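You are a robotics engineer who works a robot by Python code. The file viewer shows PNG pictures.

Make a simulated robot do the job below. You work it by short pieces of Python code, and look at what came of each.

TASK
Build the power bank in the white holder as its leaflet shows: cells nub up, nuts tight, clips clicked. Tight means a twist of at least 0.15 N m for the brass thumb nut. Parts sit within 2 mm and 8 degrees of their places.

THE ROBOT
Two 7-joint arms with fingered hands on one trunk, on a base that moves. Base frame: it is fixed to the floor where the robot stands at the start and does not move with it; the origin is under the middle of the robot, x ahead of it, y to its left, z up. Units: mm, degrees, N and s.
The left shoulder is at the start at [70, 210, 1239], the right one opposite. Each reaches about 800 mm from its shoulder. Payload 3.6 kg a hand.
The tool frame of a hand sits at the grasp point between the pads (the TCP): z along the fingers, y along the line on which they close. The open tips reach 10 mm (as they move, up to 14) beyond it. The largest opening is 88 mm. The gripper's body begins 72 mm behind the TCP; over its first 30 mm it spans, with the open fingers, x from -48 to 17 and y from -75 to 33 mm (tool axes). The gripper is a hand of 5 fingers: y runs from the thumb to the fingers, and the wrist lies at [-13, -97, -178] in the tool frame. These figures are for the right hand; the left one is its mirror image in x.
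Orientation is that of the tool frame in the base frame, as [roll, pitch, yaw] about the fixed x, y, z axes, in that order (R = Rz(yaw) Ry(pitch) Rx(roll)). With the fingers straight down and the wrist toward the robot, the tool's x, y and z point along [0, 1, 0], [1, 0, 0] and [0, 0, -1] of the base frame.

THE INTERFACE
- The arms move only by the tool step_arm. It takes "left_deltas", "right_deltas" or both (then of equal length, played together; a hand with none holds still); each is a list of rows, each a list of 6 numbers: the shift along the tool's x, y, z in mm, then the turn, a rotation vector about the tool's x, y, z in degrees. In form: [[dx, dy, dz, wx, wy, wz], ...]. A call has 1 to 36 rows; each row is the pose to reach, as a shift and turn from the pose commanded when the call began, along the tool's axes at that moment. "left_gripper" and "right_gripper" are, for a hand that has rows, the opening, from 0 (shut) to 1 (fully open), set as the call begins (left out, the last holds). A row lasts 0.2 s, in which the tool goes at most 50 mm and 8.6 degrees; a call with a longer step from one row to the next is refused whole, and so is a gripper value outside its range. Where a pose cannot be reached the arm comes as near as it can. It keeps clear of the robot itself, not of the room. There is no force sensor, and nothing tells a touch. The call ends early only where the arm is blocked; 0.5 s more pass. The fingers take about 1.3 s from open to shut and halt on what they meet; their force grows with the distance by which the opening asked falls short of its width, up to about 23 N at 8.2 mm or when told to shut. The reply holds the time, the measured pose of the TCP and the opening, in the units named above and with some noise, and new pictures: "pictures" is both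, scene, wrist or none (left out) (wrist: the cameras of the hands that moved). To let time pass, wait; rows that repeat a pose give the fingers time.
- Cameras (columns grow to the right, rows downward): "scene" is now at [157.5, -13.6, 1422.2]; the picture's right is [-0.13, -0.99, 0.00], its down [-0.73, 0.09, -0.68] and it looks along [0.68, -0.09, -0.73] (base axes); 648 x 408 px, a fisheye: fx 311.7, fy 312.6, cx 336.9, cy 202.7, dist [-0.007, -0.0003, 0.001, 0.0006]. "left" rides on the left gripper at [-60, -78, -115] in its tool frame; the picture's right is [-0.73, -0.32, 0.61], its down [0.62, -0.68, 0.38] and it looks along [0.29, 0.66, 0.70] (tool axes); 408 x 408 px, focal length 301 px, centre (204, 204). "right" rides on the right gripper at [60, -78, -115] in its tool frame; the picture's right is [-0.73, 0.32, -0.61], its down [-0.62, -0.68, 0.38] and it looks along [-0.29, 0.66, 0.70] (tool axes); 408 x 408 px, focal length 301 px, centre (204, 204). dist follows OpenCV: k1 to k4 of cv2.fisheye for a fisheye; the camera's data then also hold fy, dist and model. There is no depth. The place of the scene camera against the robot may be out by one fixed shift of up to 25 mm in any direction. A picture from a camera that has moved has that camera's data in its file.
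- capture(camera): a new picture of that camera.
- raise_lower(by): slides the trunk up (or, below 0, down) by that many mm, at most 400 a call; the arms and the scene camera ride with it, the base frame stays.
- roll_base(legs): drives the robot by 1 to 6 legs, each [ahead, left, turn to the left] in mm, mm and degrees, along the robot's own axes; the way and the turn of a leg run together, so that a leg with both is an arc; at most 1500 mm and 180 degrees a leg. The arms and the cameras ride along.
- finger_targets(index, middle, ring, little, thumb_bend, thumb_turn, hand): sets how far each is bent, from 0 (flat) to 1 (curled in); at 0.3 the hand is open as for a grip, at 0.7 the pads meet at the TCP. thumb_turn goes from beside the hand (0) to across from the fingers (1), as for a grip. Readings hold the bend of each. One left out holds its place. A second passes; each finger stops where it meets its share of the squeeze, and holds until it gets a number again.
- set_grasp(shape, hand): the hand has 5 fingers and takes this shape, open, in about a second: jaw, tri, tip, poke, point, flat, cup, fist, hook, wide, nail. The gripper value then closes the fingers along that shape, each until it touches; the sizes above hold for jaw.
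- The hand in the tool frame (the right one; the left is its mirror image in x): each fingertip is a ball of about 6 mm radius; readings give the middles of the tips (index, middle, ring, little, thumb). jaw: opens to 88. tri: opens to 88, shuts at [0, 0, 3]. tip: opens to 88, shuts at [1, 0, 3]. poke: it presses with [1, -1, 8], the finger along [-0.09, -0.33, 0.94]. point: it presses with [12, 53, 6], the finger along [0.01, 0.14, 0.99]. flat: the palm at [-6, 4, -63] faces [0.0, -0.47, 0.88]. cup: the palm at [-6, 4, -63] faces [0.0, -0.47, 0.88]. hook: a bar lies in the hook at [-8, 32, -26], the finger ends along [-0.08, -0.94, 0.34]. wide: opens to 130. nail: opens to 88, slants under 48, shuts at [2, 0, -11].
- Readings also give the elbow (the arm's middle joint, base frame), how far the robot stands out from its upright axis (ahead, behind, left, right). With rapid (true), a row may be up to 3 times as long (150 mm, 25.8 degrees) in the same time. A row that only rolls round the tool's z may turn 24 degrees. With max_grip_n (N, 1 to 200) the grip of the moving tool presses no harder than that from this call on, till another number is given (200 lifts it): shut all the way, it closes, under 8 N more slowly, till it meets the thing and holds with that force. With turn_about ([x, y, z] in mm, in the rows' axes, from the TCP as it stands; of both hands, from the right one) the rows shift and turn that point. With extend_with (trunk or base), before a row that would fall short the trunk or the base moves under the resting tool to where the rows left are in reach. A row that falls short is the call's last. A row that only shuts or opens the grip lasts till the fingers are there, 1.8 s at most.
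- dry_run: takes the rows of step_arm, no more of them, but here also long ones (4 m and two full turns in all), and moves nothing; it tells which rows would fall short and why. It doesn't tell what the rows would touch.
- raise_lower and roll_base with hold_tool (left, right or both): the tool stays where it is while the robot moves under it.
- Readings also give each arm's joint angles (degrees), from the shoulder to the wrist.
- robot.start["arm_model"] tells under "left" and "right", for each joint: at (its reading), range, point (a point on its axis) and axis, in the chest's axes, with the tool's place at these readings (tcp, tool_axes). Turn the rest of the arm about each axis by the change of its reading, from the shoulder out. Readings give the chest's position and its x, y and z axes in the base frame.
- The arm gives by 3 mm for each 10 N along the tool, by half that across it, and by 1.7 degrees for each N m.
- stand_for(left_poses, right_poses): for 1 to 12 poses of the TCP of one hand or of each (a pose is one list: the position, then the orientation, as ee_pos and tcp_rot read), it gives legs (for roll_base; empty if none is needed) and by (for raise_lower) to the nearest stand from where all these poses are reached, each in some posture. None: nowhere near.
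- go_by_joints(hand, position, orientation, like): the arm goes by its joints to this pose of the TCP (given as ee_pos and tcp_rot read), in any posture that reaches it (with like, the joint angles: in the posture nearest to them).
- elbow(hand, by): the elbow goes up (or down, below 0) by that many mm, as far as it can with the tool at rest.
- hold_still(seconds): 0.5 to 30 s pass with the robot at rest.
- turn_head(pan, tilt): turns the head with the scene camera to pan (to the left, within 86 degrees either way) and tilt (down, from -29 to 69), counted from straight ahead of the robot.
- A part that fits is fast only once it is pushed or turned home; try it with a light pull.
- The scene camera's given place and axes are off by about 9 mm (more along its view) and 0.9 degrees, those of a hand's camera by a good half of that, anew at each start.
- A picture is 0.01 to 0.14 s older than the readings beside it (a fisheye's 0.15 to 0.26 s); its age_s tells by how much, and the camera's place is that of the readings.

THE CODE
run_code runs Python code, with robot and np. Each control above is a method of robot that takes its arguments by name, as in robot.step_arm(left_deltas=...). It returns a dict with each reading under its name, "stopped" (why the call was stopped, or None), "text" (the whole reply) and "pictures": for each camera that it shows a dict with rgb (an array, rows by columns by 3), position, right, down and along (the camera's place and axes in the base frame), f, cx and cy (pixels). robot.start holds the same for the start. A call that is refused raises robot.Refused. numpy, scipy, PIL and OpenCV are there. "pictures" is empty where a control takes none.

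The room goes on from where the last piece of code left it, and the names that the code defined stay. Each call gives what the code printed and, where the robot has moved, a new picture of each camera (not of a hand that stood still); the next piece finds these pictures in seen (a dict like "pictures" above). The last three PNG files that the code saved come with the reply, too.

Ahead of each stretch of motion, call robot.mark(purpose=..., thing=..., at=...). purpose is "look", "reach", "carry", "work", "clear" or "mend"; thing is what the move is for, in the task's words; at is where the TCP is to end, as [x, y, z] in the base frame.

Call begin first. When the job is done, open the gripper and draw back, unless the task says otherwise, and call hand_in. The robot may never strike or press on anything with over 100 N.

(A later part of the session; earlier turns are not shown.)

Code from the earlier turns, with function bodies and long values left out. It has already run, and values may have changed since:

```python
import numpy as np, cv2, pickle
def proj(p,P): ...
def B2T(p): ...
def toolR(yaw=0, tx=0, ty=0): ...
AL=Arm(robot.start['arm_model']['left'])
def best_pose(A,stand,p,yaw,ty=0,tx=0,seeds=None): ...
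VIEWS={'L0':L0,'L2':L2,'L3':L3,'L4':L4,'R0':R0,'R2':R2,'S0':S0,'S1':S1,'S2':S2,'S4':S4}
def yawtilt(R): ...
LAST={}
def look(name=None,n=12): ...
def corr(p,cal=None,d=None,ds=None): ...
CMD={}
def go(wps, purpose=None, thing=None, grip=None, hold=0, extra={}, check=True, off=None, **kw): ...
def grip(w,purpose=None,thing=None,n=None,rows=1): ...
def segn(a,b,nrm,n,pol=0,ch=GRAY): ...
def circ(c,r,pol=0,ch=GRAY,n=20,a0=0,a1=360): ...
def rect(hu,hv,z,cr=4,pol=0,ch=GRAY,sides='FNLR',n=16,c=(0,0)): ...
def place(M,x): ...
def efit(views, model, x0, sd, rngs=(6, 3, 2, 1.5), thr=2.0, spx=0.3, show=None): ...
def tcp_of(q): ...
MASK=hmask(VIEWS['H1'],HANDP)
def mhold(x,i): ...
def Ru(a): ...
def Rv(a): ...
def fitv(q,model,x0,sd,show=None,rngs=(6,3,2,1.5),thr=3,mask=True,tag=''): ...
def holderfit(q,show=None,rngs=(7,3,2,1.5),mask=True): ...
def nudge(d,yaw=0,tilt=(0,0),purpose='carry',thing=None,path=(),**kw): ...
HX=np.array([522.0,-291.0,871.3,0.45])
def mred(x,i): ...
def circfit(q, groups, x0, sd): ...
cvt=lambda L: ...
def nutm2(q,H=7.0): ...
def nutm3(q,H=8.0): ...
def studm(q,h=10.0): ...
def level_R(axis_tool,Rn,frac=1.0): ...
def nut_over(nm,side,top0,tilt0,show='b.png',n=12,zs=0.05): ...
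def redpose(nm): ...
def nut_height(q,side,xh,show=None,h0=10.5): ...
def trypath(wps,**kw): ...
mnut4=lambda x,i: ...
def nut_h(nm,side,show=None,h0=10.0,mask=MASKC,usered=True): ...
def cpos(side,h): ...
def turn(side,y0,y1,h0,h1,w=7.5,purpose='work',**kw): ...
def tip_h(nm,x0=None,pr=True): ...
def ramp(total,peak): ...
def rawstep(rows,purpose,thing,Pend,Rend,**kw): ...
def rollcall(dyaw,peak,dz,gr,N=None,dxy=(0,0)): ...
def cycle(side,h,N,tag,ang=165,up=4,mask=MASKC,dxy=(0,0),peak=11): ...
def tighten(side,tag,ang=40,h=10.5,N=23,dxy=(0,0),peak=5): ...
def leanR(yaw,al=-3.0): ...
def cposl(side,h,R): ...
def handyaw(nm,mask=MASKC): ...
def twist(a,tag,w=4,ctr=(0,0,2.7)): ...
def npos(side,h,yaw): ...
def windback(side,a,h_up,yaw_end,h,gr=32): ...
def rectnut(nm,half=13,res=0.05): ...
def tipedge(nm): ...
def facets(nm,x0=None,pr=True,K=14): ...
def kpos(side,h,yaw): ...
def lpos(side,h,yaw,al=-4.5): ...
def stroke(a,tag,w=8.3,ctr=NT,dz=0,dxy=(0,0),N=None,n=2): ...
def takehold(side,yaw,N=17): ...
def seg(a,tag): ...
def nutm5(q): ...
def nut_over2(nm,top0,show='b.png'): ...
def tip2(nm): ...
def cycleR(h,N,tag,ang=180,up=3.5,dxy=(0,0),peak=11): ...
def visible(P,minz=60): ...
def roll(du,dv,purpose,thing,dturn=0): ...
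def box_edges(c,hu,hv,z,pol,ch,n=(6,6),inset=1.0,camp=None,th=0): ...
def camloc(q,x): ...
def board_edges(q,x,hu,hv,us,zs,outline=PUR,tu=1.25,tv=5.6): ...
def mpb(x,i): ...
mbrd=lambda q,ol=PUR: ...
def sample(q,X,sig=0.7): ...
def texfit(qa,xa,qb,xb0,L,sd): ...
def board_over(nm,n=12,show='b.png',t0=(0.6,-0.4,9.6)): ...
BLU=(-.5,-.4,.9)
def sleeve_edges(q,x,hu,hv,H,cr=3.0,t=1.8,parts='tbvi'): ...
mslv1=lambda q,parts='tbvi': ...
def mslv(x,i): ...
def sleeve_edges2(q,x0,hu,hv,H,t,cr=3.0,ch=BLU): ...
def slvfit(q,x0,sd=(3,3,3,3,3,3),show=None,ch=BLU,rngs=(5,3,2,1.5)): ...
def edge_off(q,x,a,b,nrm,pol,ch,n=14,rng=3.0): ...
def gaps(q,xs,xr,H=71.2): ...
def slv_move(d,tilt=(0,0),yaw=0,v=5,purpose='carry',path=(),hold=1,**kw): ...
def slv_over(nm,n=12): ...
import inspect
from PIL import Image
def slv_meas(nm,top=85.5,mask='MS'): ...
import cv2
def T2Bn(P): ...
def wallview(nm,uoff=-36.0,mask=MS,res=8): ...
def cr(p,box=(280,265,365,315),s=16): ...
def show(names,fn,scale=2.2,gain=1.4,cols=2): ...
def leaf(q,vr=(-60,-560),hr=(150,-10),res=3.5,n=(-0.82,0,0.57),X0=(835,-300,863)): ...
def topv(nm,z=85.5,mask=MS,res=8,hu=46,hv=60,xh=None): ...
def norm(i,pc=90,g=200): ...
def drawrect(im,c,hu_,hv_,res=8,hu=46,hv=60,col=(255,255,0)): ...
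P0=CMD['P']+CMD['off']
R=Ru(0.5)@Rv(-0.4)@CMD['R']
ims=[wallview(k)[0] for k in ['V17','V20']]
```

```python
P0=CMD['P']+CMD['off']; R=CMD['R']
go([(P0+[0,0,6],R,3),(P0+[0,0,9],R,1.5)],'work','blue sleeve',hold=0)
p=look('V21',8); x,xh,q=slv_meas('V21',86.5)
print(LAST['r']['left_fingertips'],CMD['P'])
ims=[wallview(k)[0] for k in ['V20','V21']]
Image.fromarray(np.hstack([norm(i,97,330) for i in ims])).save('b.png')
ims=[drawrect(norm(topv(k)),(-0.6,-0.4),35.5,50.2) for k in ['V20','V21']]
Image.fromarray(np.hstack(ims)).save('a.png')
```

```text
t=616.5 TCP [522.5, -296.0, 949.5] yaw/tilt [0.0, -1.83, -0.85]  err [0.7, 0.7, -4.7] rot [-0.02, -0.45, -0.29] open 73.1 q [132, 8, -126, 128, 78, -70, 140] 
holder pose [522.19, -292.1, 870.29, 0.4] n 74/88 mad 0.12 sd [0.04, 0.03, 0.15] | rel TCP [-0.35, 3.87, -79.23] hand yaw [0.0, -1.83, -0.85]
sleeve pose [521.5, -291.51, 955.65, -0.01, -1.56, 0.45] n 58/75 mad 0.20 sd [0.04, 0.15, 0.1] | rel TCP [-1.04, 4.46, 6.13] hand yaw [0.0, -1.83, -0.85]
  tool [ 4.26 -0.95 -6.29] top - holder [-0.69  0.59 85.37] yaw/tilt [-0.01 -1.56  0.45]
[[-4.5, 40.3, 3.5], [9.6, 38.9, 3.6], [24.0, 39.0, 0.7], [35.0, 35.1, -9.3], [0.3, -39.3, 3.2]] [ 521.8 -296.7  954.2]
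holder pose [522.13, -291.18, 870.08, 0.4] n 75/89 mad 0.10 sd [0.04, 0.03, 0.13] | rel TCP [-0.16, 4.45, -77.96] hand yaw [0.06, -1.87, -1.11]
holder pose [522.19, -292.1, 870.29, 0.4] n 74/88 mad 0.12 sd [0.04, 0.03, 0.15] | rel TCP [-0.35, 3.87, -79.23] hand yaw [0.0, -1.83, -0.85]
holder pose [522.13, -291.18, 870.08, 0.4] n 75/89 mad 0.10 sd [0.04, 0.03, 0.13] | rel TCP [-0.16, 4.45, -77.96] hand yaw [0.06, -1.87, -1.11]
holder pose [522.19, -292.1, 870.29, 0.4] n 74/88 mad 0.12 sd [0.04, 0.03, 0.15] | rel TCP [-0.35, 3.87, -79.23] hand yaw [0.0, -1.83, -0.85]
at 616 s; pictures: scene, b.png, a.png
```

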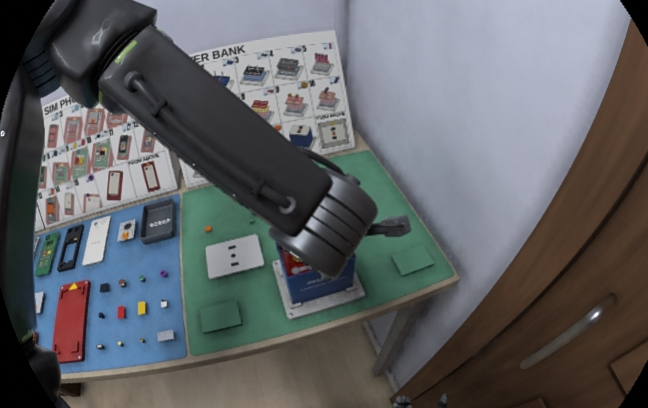

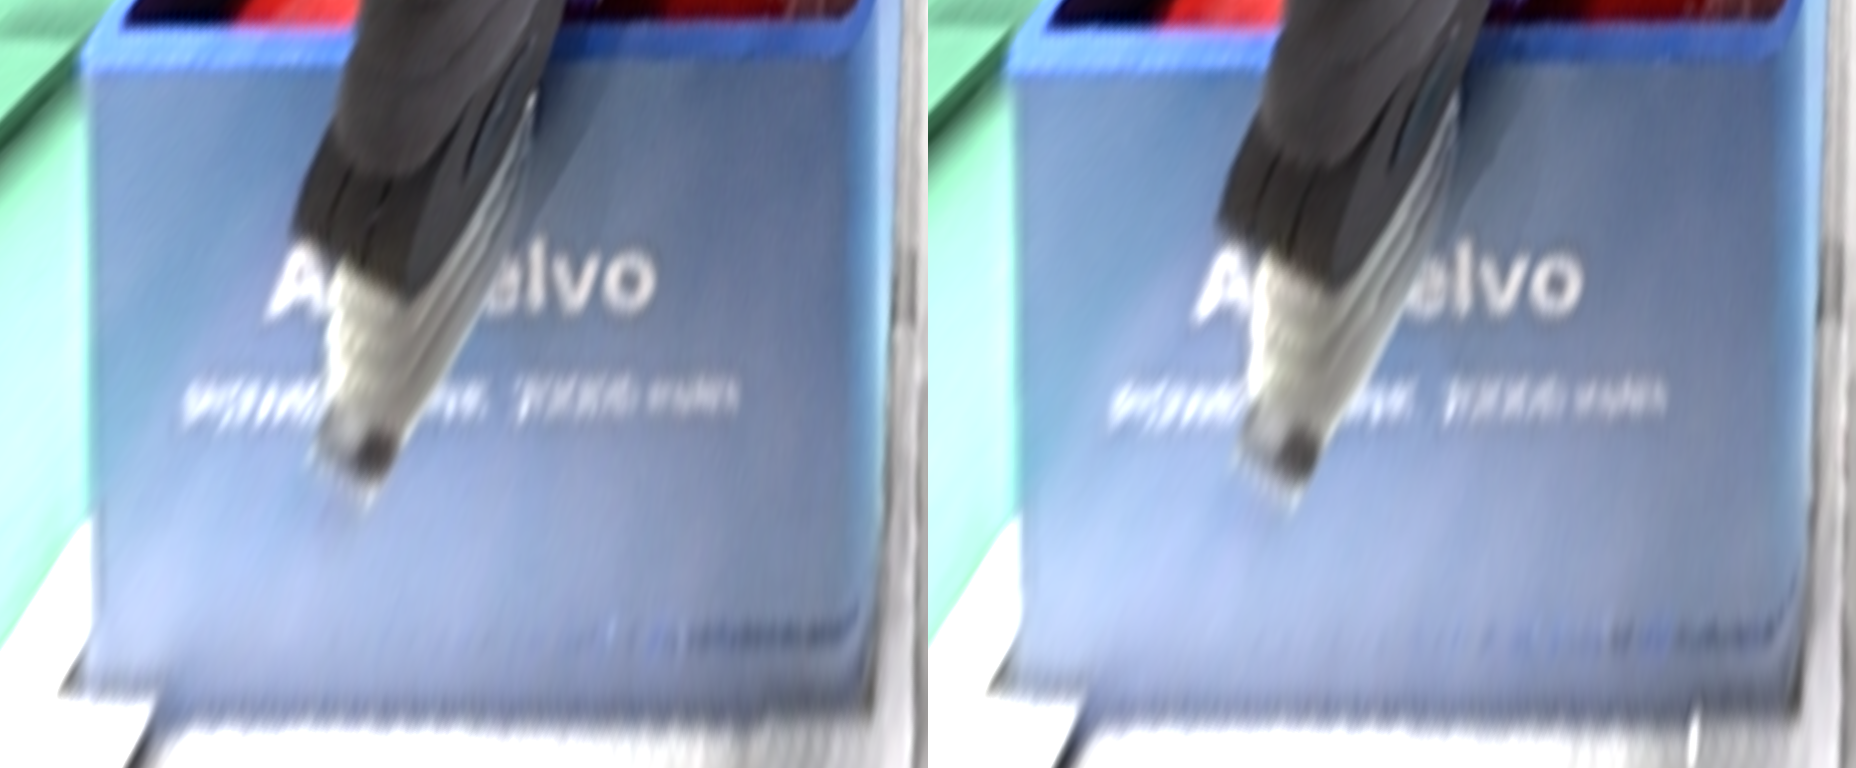

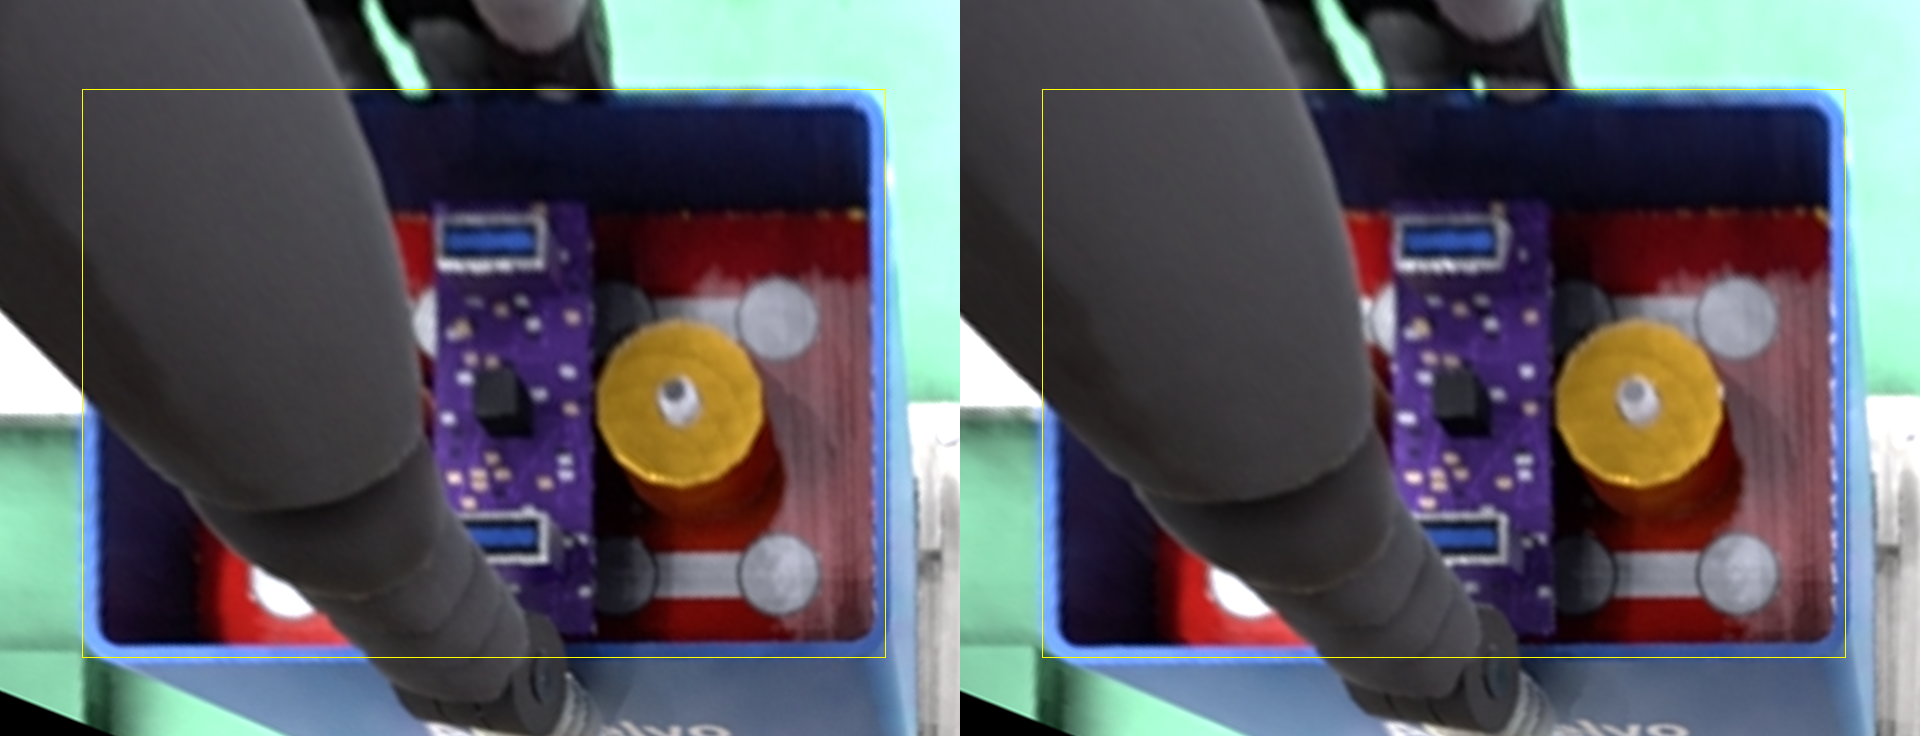

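```python
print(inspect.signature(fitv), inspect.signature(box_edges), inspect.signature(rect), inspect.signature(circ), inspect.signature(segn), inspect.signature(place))
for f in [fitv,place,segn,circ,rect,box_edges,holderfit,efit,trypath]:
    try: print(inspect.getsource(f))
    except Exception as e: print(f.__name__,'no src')
print([v for v in visible(np.array([611.6,-162,870.4]))][:25])
```

```text
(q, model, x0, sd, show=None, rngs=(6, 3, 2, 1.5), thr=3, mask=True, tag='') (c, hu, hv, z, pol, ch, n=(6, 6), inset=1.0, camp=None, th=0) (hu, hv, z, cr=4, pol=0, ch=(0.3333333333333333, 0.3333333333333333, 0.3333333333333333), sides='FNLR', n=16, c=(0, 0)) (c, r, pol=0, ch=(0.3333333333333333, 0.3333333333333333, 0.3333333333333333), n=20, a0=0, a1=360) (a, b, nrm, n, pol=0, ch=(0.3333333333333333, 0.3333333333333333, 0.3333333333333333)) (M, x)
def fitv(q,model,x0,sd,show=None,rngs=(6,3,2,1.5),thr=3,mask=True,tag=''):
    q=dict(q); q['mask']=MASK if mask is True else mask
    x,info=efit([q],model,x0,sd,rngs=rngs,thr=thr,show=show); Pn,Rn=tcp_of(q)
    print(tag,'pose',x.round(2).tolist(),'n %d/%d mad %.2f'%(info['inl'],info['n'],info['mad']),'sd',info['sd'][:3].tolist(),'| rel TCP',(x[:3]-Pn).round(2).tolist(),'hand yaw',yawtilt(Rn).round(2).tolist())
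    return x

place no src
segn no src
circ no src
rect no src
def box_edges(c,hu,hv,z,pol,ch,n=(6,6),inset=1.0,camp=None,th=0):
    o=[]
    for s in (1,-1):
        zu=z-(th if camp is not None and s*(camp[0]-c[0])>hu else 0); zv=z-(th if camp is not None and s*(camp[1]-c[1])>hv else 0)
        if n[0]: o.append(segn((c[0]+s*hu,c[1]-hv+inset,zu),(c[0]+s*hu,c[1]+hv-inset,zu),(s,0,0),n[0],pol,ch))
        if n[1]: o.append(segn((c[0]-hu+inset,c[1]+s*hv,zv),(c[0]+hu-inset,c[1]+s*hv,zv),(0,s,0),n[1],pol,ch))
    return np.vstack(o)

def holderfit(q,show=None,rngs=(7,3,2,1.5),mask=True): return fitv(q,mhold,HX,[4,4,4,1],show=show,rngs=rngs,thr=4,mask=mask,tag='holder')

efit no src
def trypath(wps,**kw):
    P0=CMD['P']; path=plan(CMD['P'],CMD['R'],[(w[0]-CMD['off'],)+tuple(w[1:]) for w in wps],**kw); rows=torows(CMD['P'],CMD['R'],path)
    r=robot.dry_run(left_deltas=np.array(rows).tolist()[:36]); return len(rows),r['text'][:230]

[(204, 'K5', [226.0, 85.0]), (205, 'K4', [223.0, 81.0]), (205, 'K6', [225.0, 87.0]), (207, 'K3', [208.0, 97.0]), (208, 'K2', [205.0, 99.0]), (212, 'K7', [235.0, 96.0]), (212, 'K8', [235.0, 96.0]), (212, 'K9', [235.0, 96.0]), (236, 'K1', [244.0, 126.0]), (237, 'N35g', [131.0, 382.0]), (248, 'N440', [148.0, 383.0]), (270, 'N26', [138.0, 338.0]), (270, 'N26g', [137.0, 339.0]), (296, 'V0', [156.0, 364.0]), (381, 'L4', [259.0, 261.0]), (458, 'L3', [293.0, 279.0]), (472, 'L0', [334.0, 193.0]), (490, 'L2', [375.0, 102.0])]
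at 616 s; pictures: none, as the robot has not moved
```

```python
def flat(q,c,z,yaw=0,res=8,hu=46,hv=60):
    us=np.arange(hu,-hu,-1/res); vs=np.arange(hv,-hv,-1/res); V,U=np.meshgrid(vs,us); a=np.radians(yaw)
    P=np.stack([c[0]+U*np.cos(a)-V*np.sin(a),c[1]+U*np.sin(a)+V*np.cos(a),z+0*U],-1)
    px=np.asarray(proj(q,T2Bn(P.reshape(-1,3)))).reshape(P.shape[:2]+(-1,))
    return cv2.remap(q['rgb'].astype(np.float32),px[...,0].astype(np.float32),px[...,1].astype(np.float32),cv2.INTER_CUBIC)
ims=[drawrect(norm(flat(corr(VIEWS[k]),(611.6,-162),870.4),95,235),(0,0),35.5,50.2,col=(255,0,0)) for k in ['K1','K5','K7','V0']]
Image.fromarray(np.vstack([np.hstack(ims[:2]),np.hstack(ims[2:])])).save('a.png')
print(circ((0,0,0),3,1,BLU,2), rect(35,50,0,n=2), segn((0,0,0),(1,0,0),(0,1,0),2,1))
print(mhold(HX,0)[:3], HX, BLU)
```

```text
[[ 3.   0.   0.  -0.   1.   0.   1.   0.   0.   1.  -0.5 -0.4  0.9]
 [-3.   0.   0.  -0.  -1.   0.  -1.   0.   0.   1.  -0.5 -0.4  0.9]] [[ 35.         -46.           0.           0.           1.           0.           1.           0.           0.           0.           0.33333333   0.33333333
    0.33333333]
 [ 35.          46.           0.           0.           1.           0.           1.           0.           0.           0.           0.33333333   0.33333333
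    0.33333333]
 [-35.         -46.           0.           0.           1.           0.          -1.           0.           0.           0.           0.33333333   0.33333333
    0.33333333]
 [-35.          46.           0.           0.           1.           0.          -1.           0.           0.           0.           0.33333333   0.33333333
    0.33333333]
 [-31.          50.           0.           1.           0.           0.           0.           1.           0.           0.           0.33333333   0.33333333
    0.33333333]
 [ 31.          50.           0.           1.           0.           0.           0.           1.           0.           0.           0.33333333   0.33333333
    0.33333333]
 [-31.         -50.           0.           1.           0.           0.           0.          -1.           0.           0.           0.33333333   0.33333333
    0.33333333]
 [ 31.         -50.           0.           1.           0.           0.           0.          -1.           0.           0.           0.33333333   0.33333333
    0.33333333]] [[0.         0.         0.         1.         0.         0.         0.         1.         0.         1.         0.33333333 0.33333333 0.33333333]
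 [1.         0.         0.         1.         0.         0.         0.         1.         0.         1.         0.33333333 0.33333333 0.33333333]]
[[ 578.65654178 -348.90681112  871.3          -0.0078539     0.99996916    0.            0.99996916    0.0078539     0.           -1.            0.6
     0.            0.4       ]
 [ 578.6249366  -344.8827973   871.3          -0.0078539     0.99996916    0.            0.99996916    0.0078539     0.           -1.            0.6
     0.            0.4       ]
 [ 578.59333142 -340.85878348  871.3          -0.0078539     0.99996916    0.            0.99996916    0.0078539     0.           -1.            0.6
     0.            0.4       ]] [ 522.   -291.    871.3     0.45] (-0.5, -0.4, 0.9)
at 616 s; pictures: a.png
```

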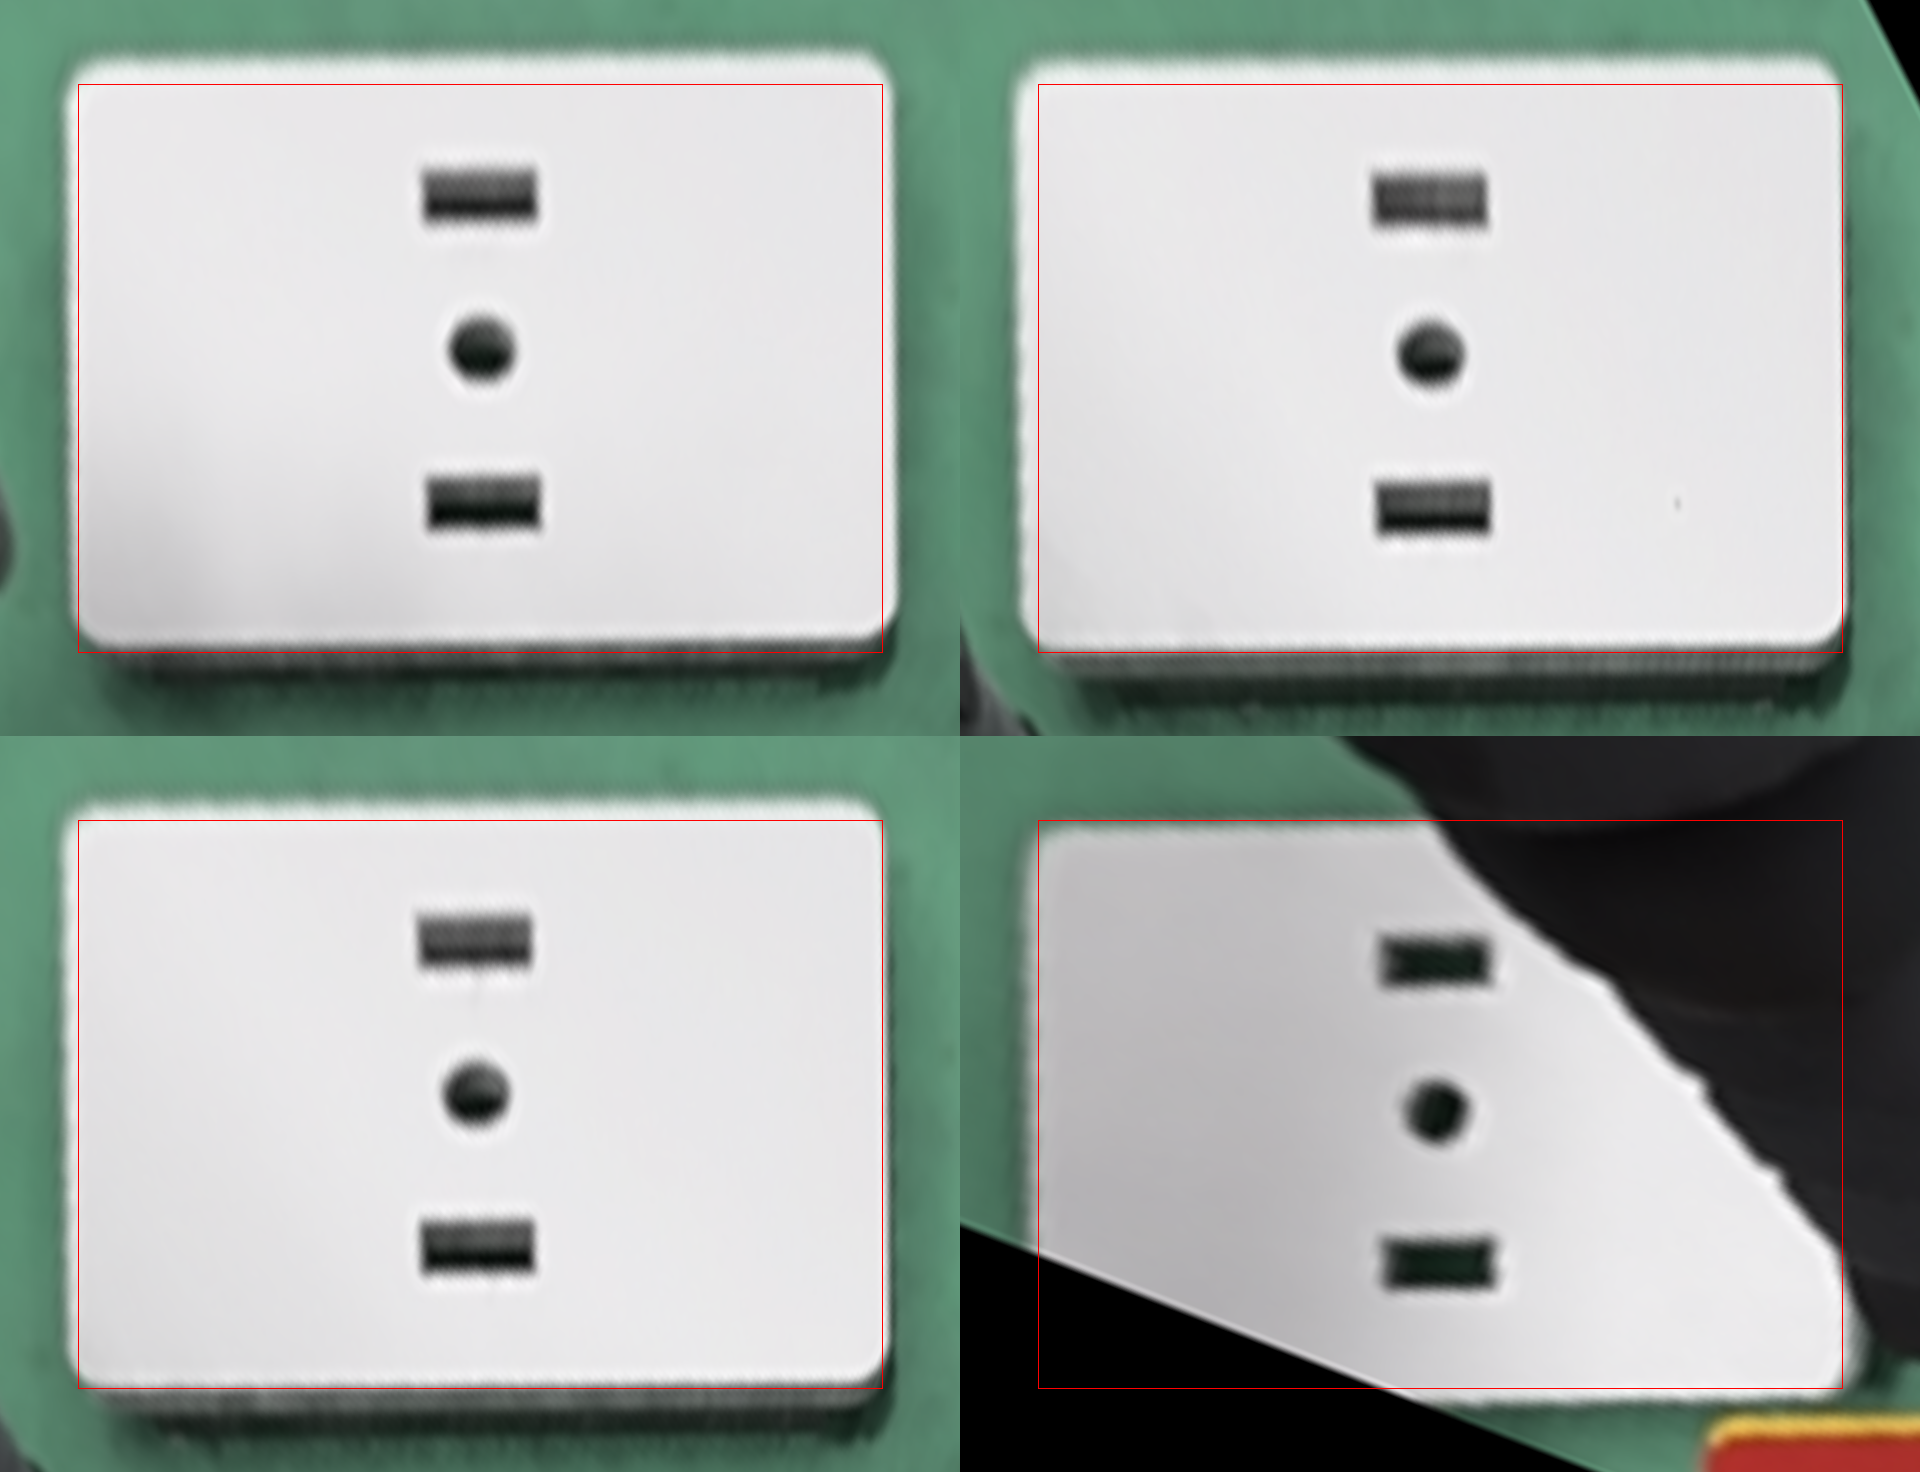

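```python
WH=(0.6,0,0.4)
LD=dict(hu=35.5,hv=50.2,su=18.9,shu=3.3,shv=7.0,r=4.05)
def lid_edges(hu,hv,su,shu,shv,r,sides='FNLR',inner=True,n=24):
    o=[rect(hu,hv,0,5,-1,WH,sides,n)] if sides else []
    if inner:
        o+=[box_edges((s*su,0),shu,shv,0,1,WH,(6,3),1.3) for s in (1,-1)]+[circ((0,0,0),r,1,WH,14)]
    return np.vstack(o)
for k in ['K1','K3','K5','K7','V0']:
    q=corr(VIEWS[k])
    x=fitv(q,lambda x,i:place(lid_edges(**LD),x),np.array([611.6,-162,872.5,0.6]),[4,4,4,2],mask=MASK,tag=k,rngs=(7,3,2,1.5))
    def mdl(x,i):
        d=dict(LD); d.update(hu=x[4],su=x[5],shu=x[6],shv=x[7],r=x[8]); return place(lid_edges(**d),x[:4])
    x=fitv(q,mdl,np.r_[x,35.5,18.9,3.3,7,4.05],[4,4,4,2,1,1,1,1,1],mask=MASK,tag='   '+k,rngs=(3,2,1.5))
    print('   cam',B2T(q['position']).round(0))
for k in ['K1','K7','V0']:
    holderfit(corr(VIEWS[k]))
```

```text
K1 pose [608.81, -162.52, 874.85, 0.61] n 143/146 mad 0.13 sd [0.12, 0.03, 0.1] | rel TCP [104.38, -50.25, -40.47] hand yaw [2.2, -0.04, 0.1]
   K1 pose [609.0, -162.53, 874.74, 0.63, 35.71, 18.66, 3.03, 6.87, 3.86] n 146/146 mad 0.05 sd [0.13, 0.03, 0.11] | rel TCP [104.57, -50.25, -40.59] hand yaw [2.2, -0.04, 0.1]
   cam [ 427. -175. 1033.]
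K3 pose [608.56, -161.87, 872.33, 0.54] n 130/134 mad 0.15 sd [0.13, 0.03, 0.08] | rel TCP [103.62, -44.48, 1.39] hand yaw [2.22, -0.14, -0.28]
   K3 pose [608.86, -161.87, 872.19, 0.62, 35.84, 18.65, 3.03, 6.96, 3.89] n 134/134 mad 0.04 sd [0.14, 0.03, 0.09] | rel TCP [103.93, -44.48, 1.25] hand yaw [2.22, -0.14, -0.28]
   cam [ 427. -180.  988.]
K5 pose [608.12, -161.74, 873.82, 0.6] n 143/146 mad 0.13 sd [0.11, 0.03, 0.07] | rel TCP [110.32, -42.21, -0.21] hand yaw [10.75, 0.06, -0.12]
   K5 pose [608.38, -161.73, 873.7, 0.57, 35.82, 18.67, 3.06, 6.96, 3.93] n 146/146 mad 0.06 sd [0.12, 0.03, 0.07] | rel TCP [110.58, -42.2, -0.32] hand yaw [10.75, 0.06, -0.12]
   cam [ 430. -193.  991.]
K7 pose [608.82, -162.16, 873.31, 0.49] n 143/146 mad 0.11 sd [0.11, 0.03, 0.08] | rel TCP [110.25, -42.98, -12.13] hand yaw [10.63, -0.07, -0.01]
   K7 pose [608.99, -162.15, 873.23, 0.49, 35.7, 18.66, 3.05, 6.97, 3.88] n 146/146 mad 0.05 sd [0.12, 0.03, 0.08] | rel TCP [110.41, -42.97, -12.21] hand yaw [10.63, -0.07, -0.01]
   cam [ 431. -192. 1003.]
V0 pose [609.07, -164.56, 874.09, 0.4] n 65/67 mad 0.16 sd [0.2, 0.51, 0.54] | rel TCP [20.04, 146.53, -127.83] hand yaw [-0.05, -3.17, 0.03]
   V0 pose [609.17, -164.38, 873.91, 0.7, 35.74, 18.71, 3.02, 6.79, 3.62] n 65/65 mad 0.06 sd [0.32, 0.67, 0.74] | rel TCP [20.13, 146.7, -128.01] hand yaw [-0.05, -3.17, 0.03]
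   cam [ 509. -364. 1122.]
holder pose [525.3, -293.18, 869.99, 0.69] n 34/36 mad 0.08 sd [1.4, 0.51, 1.53] | rel TCP [20.88, -180.9, -45.34] hand yaw [2.2, -0.04, 0.1]
holder pose [525.1, -292.11, 869.4, 0.61] n 33/34 mad 0.11 sd [1.34, 0.32, 1.25] | rel TCP [26.52, -172.93, -16.04] hand yaw [10.63, -0.07, -0.01]
holder pose [521.22, -290.78, 870.79, 0.58] n 44/46 mad 0.07 sd [0.25, 0.08, 0.93] | rel TCP [-67.82, 20.31, -131.12] hand yaw [-0.05, -3.17, 0.03]
at 616 s; pictures: none, as the robot has not moved
```

```python
LD.update(hu=35.75,su=18.67,shu=3.04,shv=6.93,r=3.88)
for k in ['K3','K4','K5','K6','K7','K8','K9','K10','K13','Y2','Y3','Y4','Y5','Y7','R2b','R3','R4','R5','R6','R7','R8','R9','R10','R13','U2','U3','U4','U5','U6','U8','U9','U10']:
    r=VIEWS[k]['r']; P,Rn=tcp_of(corr(VIEWS[k]))
    print(k,r['left_shape'],round(r['left_opening'],1),P.round(1),yawtilt(Rn).round(1),np.array(r['left_fingertips'])[[0,1,2,4]].round(0).astype(int).tolist())
show(['R3','R5','R7','R8','R9','U5'],'a.png',scale=1.6,cols=3)
```

```text
K3 jaw 64.9 [ 504.9 -117.4  870.9] [ 2.2 -0.1 -0.3] [[-5, 31, 3], [9, 33, 4], [23, 26, 0], [-1, -50, 2]]
K4 jaw 79.8 [ 494.4 -119.9  872.1] [10.7 -0.   0. ] [[-5, 47, 3], [9, 46, 4], [23, 48, 0], [0, -48, 2]]
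K5 jaw 79.8 [ 497.8 -119.5  874. ] [10.7  0.1 -0.1] [[-5, 47, 3], [9, 46, 4], [23, 48, 0], [0, -48, 2]]
K6 jaw 60.8 [ 497.7 -120.8  874.2] [10.7 -0.1 -0.1] [[-4, 36, 3], [9, 36, 3], [23, 32, 0], [-2, -38, 3]]
K7 jaw 49.4 [ 498.6 -119.2  885.4] [10.6 -0.1 -0. ] [[-5, 30, 4], [10, 33, 4], [23, 25, 1], [0, -30, 3]]
K8 jaw 49.4 [ 498.6 -119.2  885.4] [10.6 -0.1 -0. ] [[-5, 30, 4], [10, 33, 4], [23, 25, 1], [0, -30, 3]]
K9 jaw 48.2 [ 498.4 -119.2  885.4] [10.6 -0.1 -0. ] [[-5, 31, 4], [8, 33, 3], [22, 24, 0], [0, -30, 3]]
K10 jaw 48.1 [ 521.4 -292.1  972.5] [-0.1 -0.4 -0.2] [[-5, 30, 3], [8, 33, 3], [22, 24, 0], [0, -30, 3]]
K13 jaw 47.9 [ 523.3 -294.   898.9] [-0.   1.2 -0.4] [[-5, 30, 3], [8, 33, 3], [22, 24, 0], [1, -29, 3]]
Y2 jaw 81.3 [ 658.7 -351.3  872.1] [-92.2  -0.    0.2] [[-5, 47, 4], [9, 47, 4], [23, 46, 0], [0, -48, 1]]
Y3 jaw 50.7 [ 658.3 -351.   877. ] [-92.2  -0.   -0.1] [[-5, 32, 3], [9, 34, 3], [23, 31, 1], [0, -31, 2]]
Y4 jaw 50.2 [ 660.1 -351.1  885.1] [-92.1  -0.1   0.2] [[-5, 33, 2], [9, 35, 3], [23, 28, 0], [0, -30, 2]]
Y5 jaw 50.2 [ 522.6 -291.4  972.6] [ 0.3 -0.3 -0.1] [[-5, 33, 2], [9, 35, 3], [23, 28, 0], [0, -30, 2]]
Y7 jaw 50.2 [ 520.5 -290.   955.2] [ 0.3 -0.3 -0.9] [[-5, 33, 2], [9, 35, 3], [23, 28, 0], [0, -30, 2]]
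R2b jaw 79.5 [ 509.5 -453.2  872. ] [-1.1 -4.1 -0.1] [[-6, 45, 4], [10, 47, 2], [23, 47, -1], [0, -48, 2]]
R3 jaw 68.6 [ 509.6 -453.2  872.4] [-1.1 -4.1 -0.1] [[-5, 40, 5], [10, 38, 3], [23, 38, 0], [0, -35, 3]]
R4 jaw 34.1 [ 509.2 -450.9  884.2] [-1.1 -4.1 -0.1] [[-5, 30, 4], [9, 25, 3], [23, 30, 0], [0, -18, 2]]
R5 jaw 34.1 [ 509.3 -450.9  884.3] [-1.1 -4.1 -0.2] [[-5, 30, 4], [9, 25, 3], [23, 30, 0], [0, -18, 2]]
R6 jaw 80.0 [ 512.7 -450.3  878.9] [-1.1 -4.1 -0.2] [[-5, 47, 3], [10, 47, 4], [24, 48, 1], [0, -48, 2]]
R7 jaw 80.0 [ 513.  -451.3  875.3] [-0.  -3.3  0.4] [[-5, 47, 3], [10, 47, 4], [24, 48, 1], [0, -48, 2]]
R8 jaw 49.9 [ 513.2 -451.6  878.6] [-0.  -3.2  0.1] [[-6, 31, 4], [10, 32, 3], [23, 28, 0], [0, -31, 4]]
R9 jaw 49.9 [ 513.5 -450.7  888.1] [ 0.1 -3.4  0.2] [[-5, 32, 4], [8, 34, 4], [23, 26, 1], [0, -31, 4]]
R10 jaw 49.3 [ 522.4 -285.9  969.9] [ 0.1 -2.8 -0.5] [[-5, 32, 4], [8, 34, 4], [23, 26, 1], [1, -30, 4]]
R13 jaw 49.3 [ 521.2 -286.4  951.1] [ 0.5 -2.7 -0.5] [[-5, 32, 4], [8, 34, 4], [23, 26, 1], [1, -30, 4]]
U2 tri 67.2 [ 509.4 -190.9  875.7] [ 0.2 -0.2 -0.1] [[-6, 40, 3], [8, 40, 3], [22, -6, -46], [0, -40, 3]]
U3 tri 45.6 [ 511.6 -191.8  875.4] [-0.  -0.2 -0.3] [[-7, 28, 3], [8, 29, 3], [21, -5, -51], [0, -29, 3]]
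U4 tri 41.5 [ 511.1 -192.   891.2] [ 0.1 -0.2 -0.3] [[-7, 26, 2], [7, 28, 3], [21, -3, -55], [0, -28, 3]]
U5 tri 41.5 [ 511.1 -192.   891.2] [ 0.1 -0.2 -0.3] [[-7, 26, 2], [7, 28, 3], [21, -3, -55], [0, -28, 3]]
U6 tri 40.8 [ 521.6 -293.2  973.2] [1.6 1.8 2. ] [[-7, 26, 2], [7, 28, 3], [21, -3, -55], [1, -28, 3]]
U8 tri 41.2 [ 522.5 -292.1  956.5] [1.  1.2 0.8] [[-7, 26, 2], [7, 28, 2], [21, -3, -55], [0, -28, 3]]
U9 tri 41.1 [ 522.5 -292.2  956. ] [1.2 1.1 0.4] [[-7, 26, 2], [8, 28, 2], [21, -3, -55], [0, -27, 2]]
U10 tri 41.0 [ 522.9 -291.3  956.7] [1.  1.3 1. ] [[-7, 26, 2], [8, 28, 2], [21, -3, -55], [0, -27, 3]]
at 616 s; pictures: a.png
```

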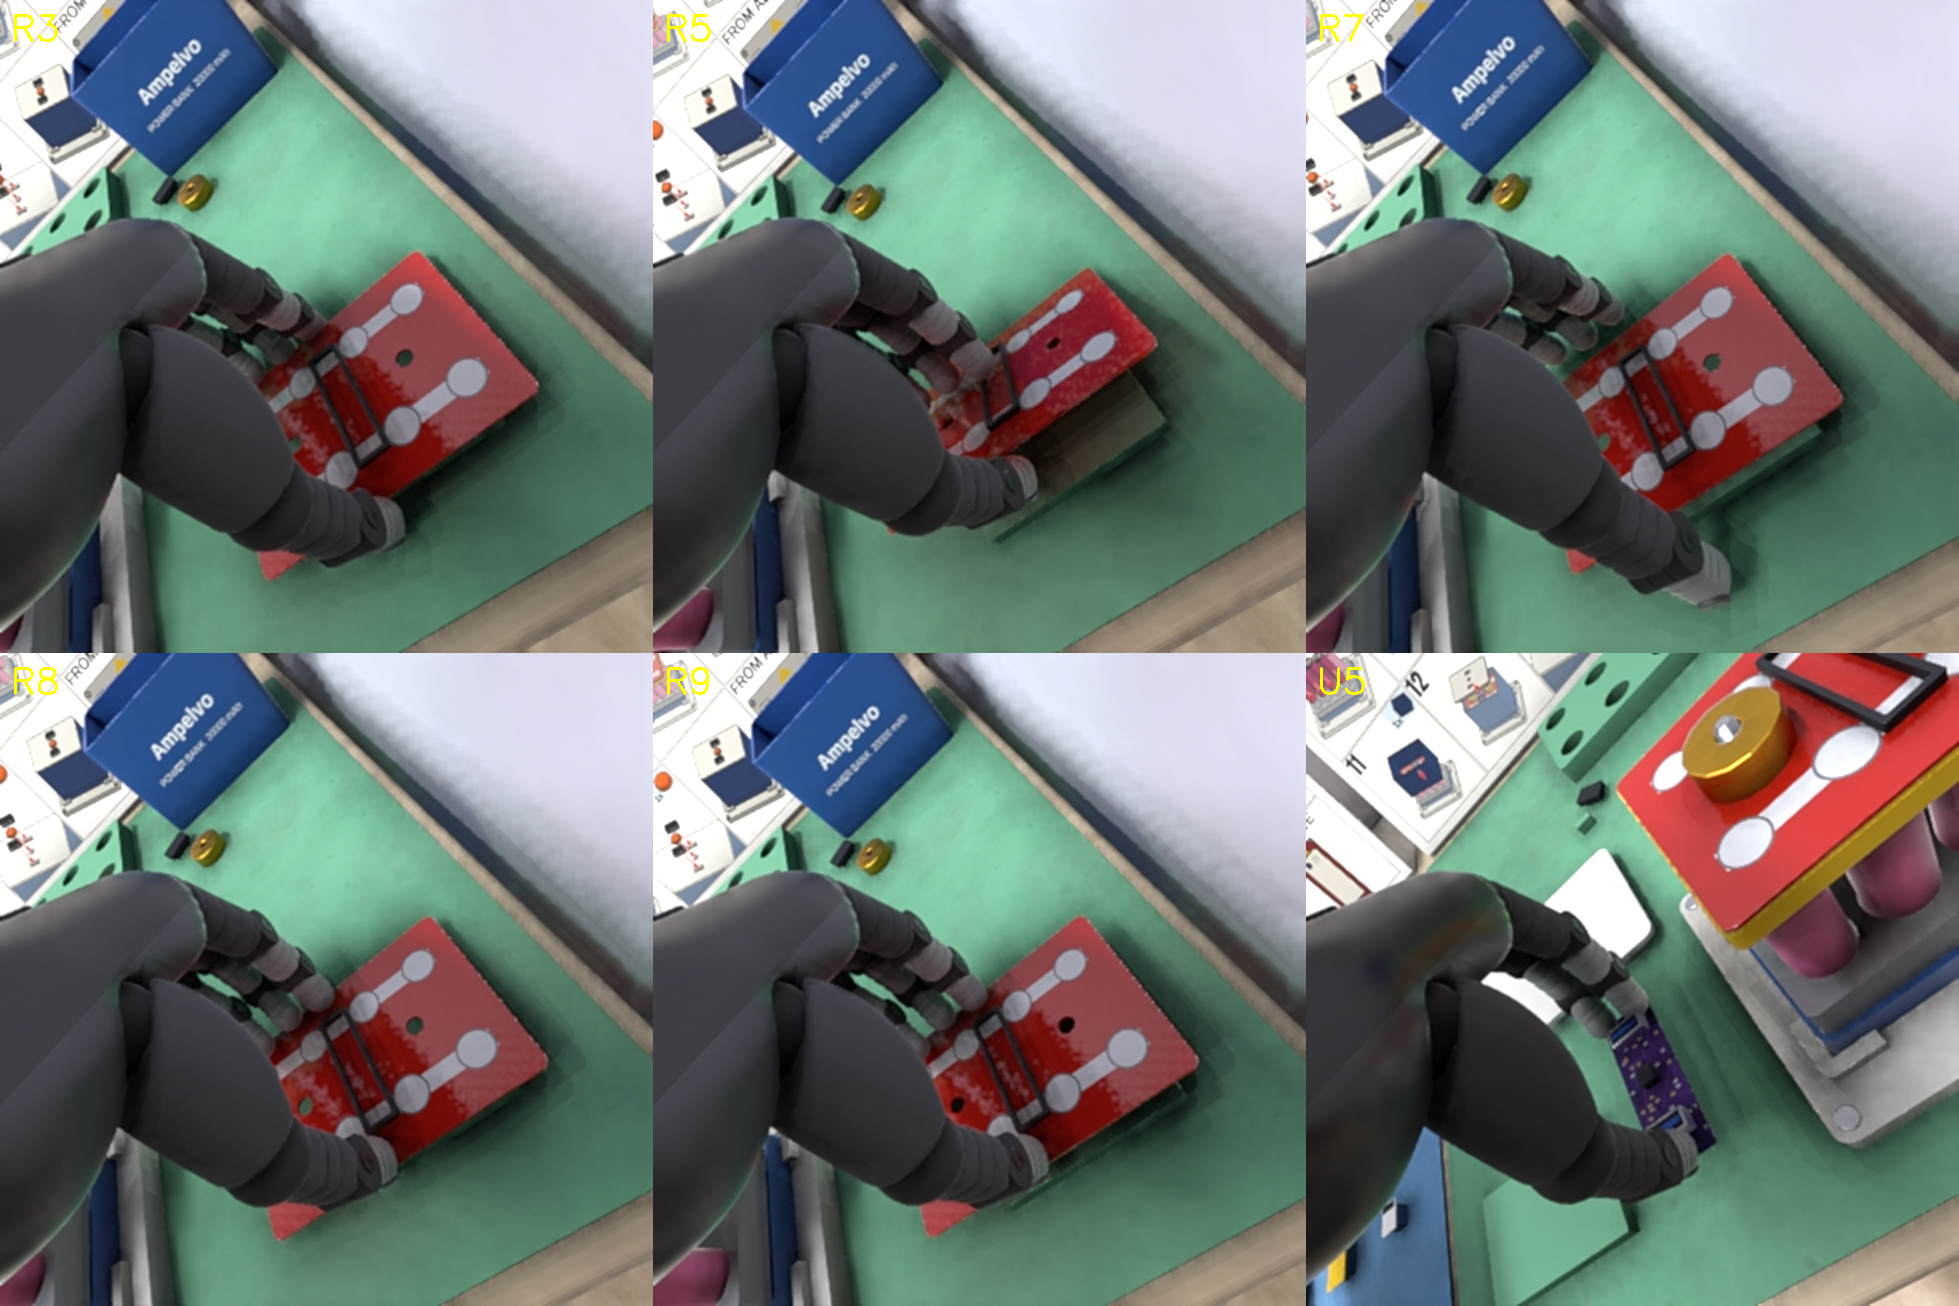

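```python
for ty in [0,-2,-3.3]:
    r=best_pose(AL,(128,-164,23,1129),np.array([609,-166,880]),0.6,ty); print(ty,round(r[0],1),r[1].round(0))
P0=CMD['P']+CMD['off']; R0=CMD['R']; RL=toolR(0.6,0,-3.0)
W=[(P0+[0,0,-2.4],R0,1.2),(P0+[0,0,28],R0,14),(np.array([540,-255,990.]),RL,35),(np.array([595,-185,955.]),RL,35),(np.array([608.5,-166.5,900.]),RL,25)]
print(trypath(W))
print(trypath(W+[(np.array([608.5,-166.5,878.]),RL,25)]))
```

```text
0 7.3 [ 116.   41. -135.  132.   50.  -74.  123.]
-2 7.8 [ 119.   40. -139.  133.   49.  -70.  127.]
-3.3 8.9 [ 118.   42. -138.  133.   47.  -70.  126.]
(12, 'every row is in reach\nleft fingertips at the last pose, as now bent (base frame): [[671.0, 38.0, 896.0], [666.0, 51.0, 896.0], [661.0, 65.0, 898.0], [654.0, 75.0, 907.0], [594.0, 17.0, 896.0]]')
(13, 'every row is in reach\nleft fingertips at the last pose, as now bent (base frame): [[671.0, 38.0, 874.0], [666.0, 51.0, 874.0], [661.0, 65.0, 876.0], [654.0, 75.0, 885.0], [594.0, 17.0, 874.0]]')
at 616 s; pictures: scene
```

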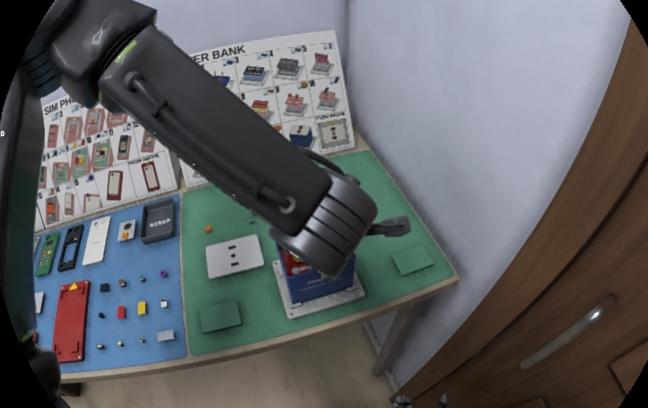

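```python
go([(P0+[0,0,-2.4],R0,1.2),(P0+[0,0,26],R0,14)],'clear','blue sleeve',grip=84,hold=0)
p=look('W0',6); x,xh,q=slv_meas('W0',85.5)
go(W[2:],'reach','white lid',grip=84,hold=1)
p=look('W1',12); q=corr(p)
xl=fitv(q,lambda x,i:place(lid_edges(**LD),x),np.array([609,-163.5,873.5,0.6]),[4,4,4,2],mask=MASK,tag='lid',rngs=(8,3,2,1.5),show='a.png')
```

```text
t=619.0 TCP [522.5, -296.5, 978.7] yaw/tilt [0.03, -1.99, -0.51]  err [0.7, 0.2, -1.5] rot [-0.19, -0.1, -0.27] open 84.2 q [136, 10, -124, 128, 83, -70, 135] 
holder pose [521.95, -292.11, 870.45, 0.43] n 73/78 mad 0.07 sd [0.04, 0.04, 0.17] | rel TCP [-0.53, 4.37, -108.23] hand yaw [0.03, -1.99, -0.51]
sleeve pose [521.43, -292.07, 956.15, 0.36, -0.89, 0.23] n 72/83 mad 0.15 sd [0.05, 0.12, 0.1] | rel TCP [-1.05, 4.41, -22.53] hand yaw [0.03, -1.99, -0.51]
  tool [ 5.19 -1.24 22.36] top - holder [-0.52  0.04 85.7 ] yaw/tilt [ 0.36 -0.89  0.23]
t=621.9 TCP [610.4, -166.1, 898.6] yaw/tilt [0.45, -3.21, 0.03]  err [1.4, 1.2, -3.4] rot [-0.21, 0.02, -0.15] open 84.2 q [123, 42, -140, 135, 51, -69, 126] 
lid pose [611.15, -162.88, 872.13, 0.59] n 91/101 mad 0.23 sd [0.07, 0.03, 0.13] | rel TCP [0.77, 3.17, -26.45] hand yaw [0.45, -3.21, 0.03]
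at 622 s; pictures: scene, left, a.png
```

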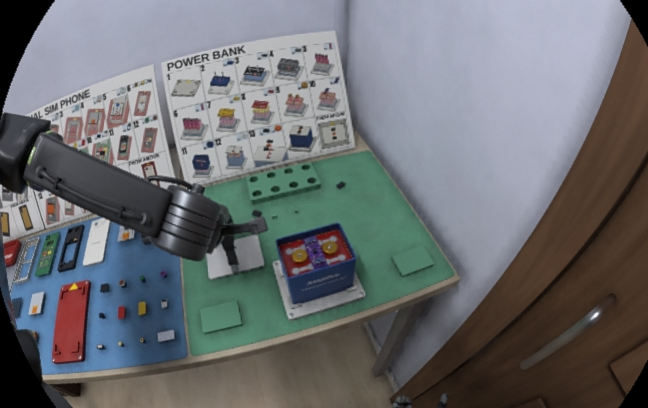

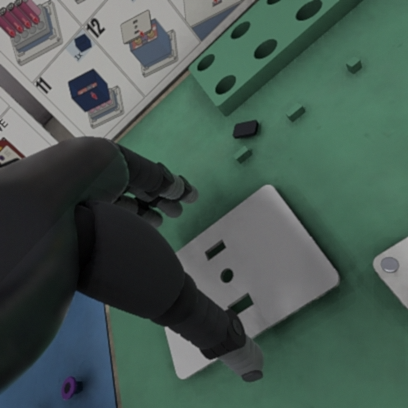

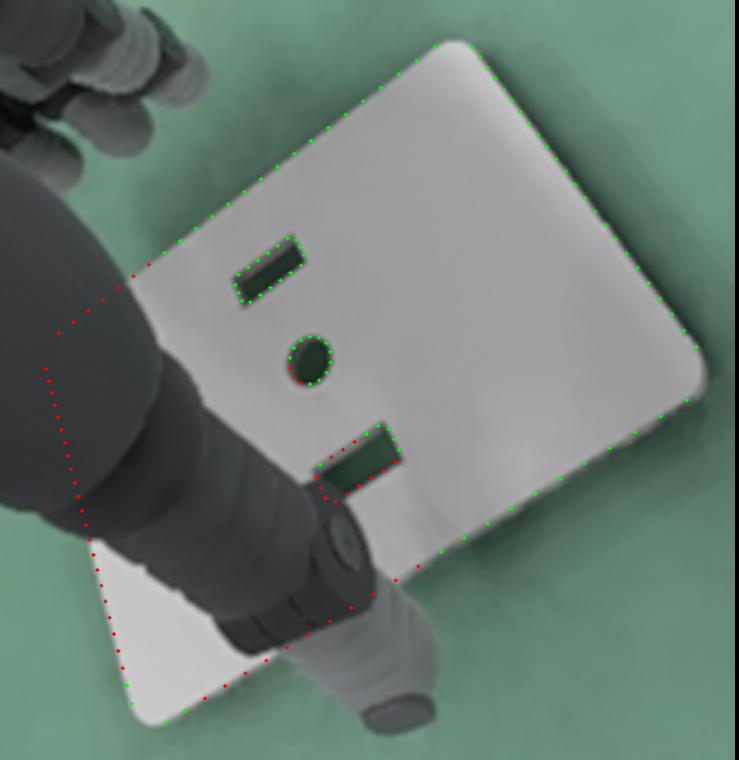

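```python
def lidm(x,i):
    b=x[4]; return place(lid_edges(35.5+x[6]+b,50.2+b,x[5],3.3-b,7.2-b,4.15-b),x[:4])
for k in ['K1','K3','K5','K7','W1']:
    q=corr(VIEWS[k])
    x=fitv(q,lidm,np.array([609 if k[0]=='K' else 611,-162.5,873,0.6,0.1,18.8,0]),[4,4,4,2,0.5,1,0.5],mask=MASK,tag=k,rngs=(7,3,2,1.5))
```

```text
K1 pose [610.01, -162.46, 873.86, 0.63, 0.28, 18.77, 0.13] n 146/146 mad 0.05 sd [0.18, 0.03, 0.16] | rel TCP [105.58, -50.18, -41.46] hand yaw [2.2, -0.04, 0.1]
K3 pose [609.71, -161.79, 871.65, 0.62, 0.24, 18.73, 0.27] n 134/134 mad 0.04 sd [0.19, 0.03, 0.12] | rel TCP [104.78, -44.4, 0.71] hand yaw [2.22, -0.14, -0.28]
K5 pose [609.13, -161.6, 873.21, 0.57, 0.21, 18.75, 0.25] n 146/146 mad 0.06 sd [0.17, 0.03, 0.11] | rel TCP [111.33, -42.06, -0.82] hand yaw [10.75, 0.06, -0.12]
K7 pose [609.77, -162.02, 872.66, 0.49, 0.22, 18.74, 0.13] n 146/146 mad 0.05 sd [0.17, 0.03, 0.12] | rel TCP [111.2, -42.84, -12.78] hand yaw [10.63, -0.07, -0.01]
W1 pose [610.8, -162.91, 872.7, 0.55, 0.05, 18.63, -0.06] n 99/99 mad 0.09 sd [0.1, 0.05, 0.18] | rel TCP [0.42, 3.15, -25.88] hand yaw [0.45, -3.21, 0.03]
at 622 s; pictures: none, as the robot has not moved
```

```python
LD=dict(hu=35.65,hv=50.3,su=18.72,shu=3.2,shv=7.1,r=4.05)
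def lidfit(q,x0,sd=(4,4,4,2),mask=MASK,show=None,rngs=(6,3,2,1.5),**kw):
    return fitv(q,lambda x,i:place(lid_edges(**LD,**kw),x),np.array(x0,float),list(sd),mask=mask,tag='lid',rngs=rngs,show=show)
nudge([0.6,0.9,-19.3],yaw=0.1,purpose='reach',thing='white lid',v=7,hold=0)
p=look('W2',10); q=corr(p); xl=lidfit(q,[611,-162.9,872.5,0.6])
print(LAST['r']['left_fingertips'])
```

```text
t=623.0 TCP [610.8, -166.2, 881.0] yaw/tilt [0.56, -3.16, -0.02]  err [1.2, 0.2, -1.7] rot [-0.16, -0.02, -0.14] open 84.2 q [120, 42, -140, 134, 47, -69, 128] 
lid pose [609.92, -162.9, 872.78, 0.64] n 89/92 mad 0.13 sd [0.05, 0.03, 0.09] | rel TCP [-0.84, 3.34, -8.22] hand yaw [0.56, -3.16, -0.02]
[[-4.9, 48.6, 3.3], [9.5, 48.6, 3.7], [22.9, 48.8, 0.1], [36.9, 47.4, -15.3], [0.2, -47.1, 2.1]]
at 623 s; pictures: scene, left
```

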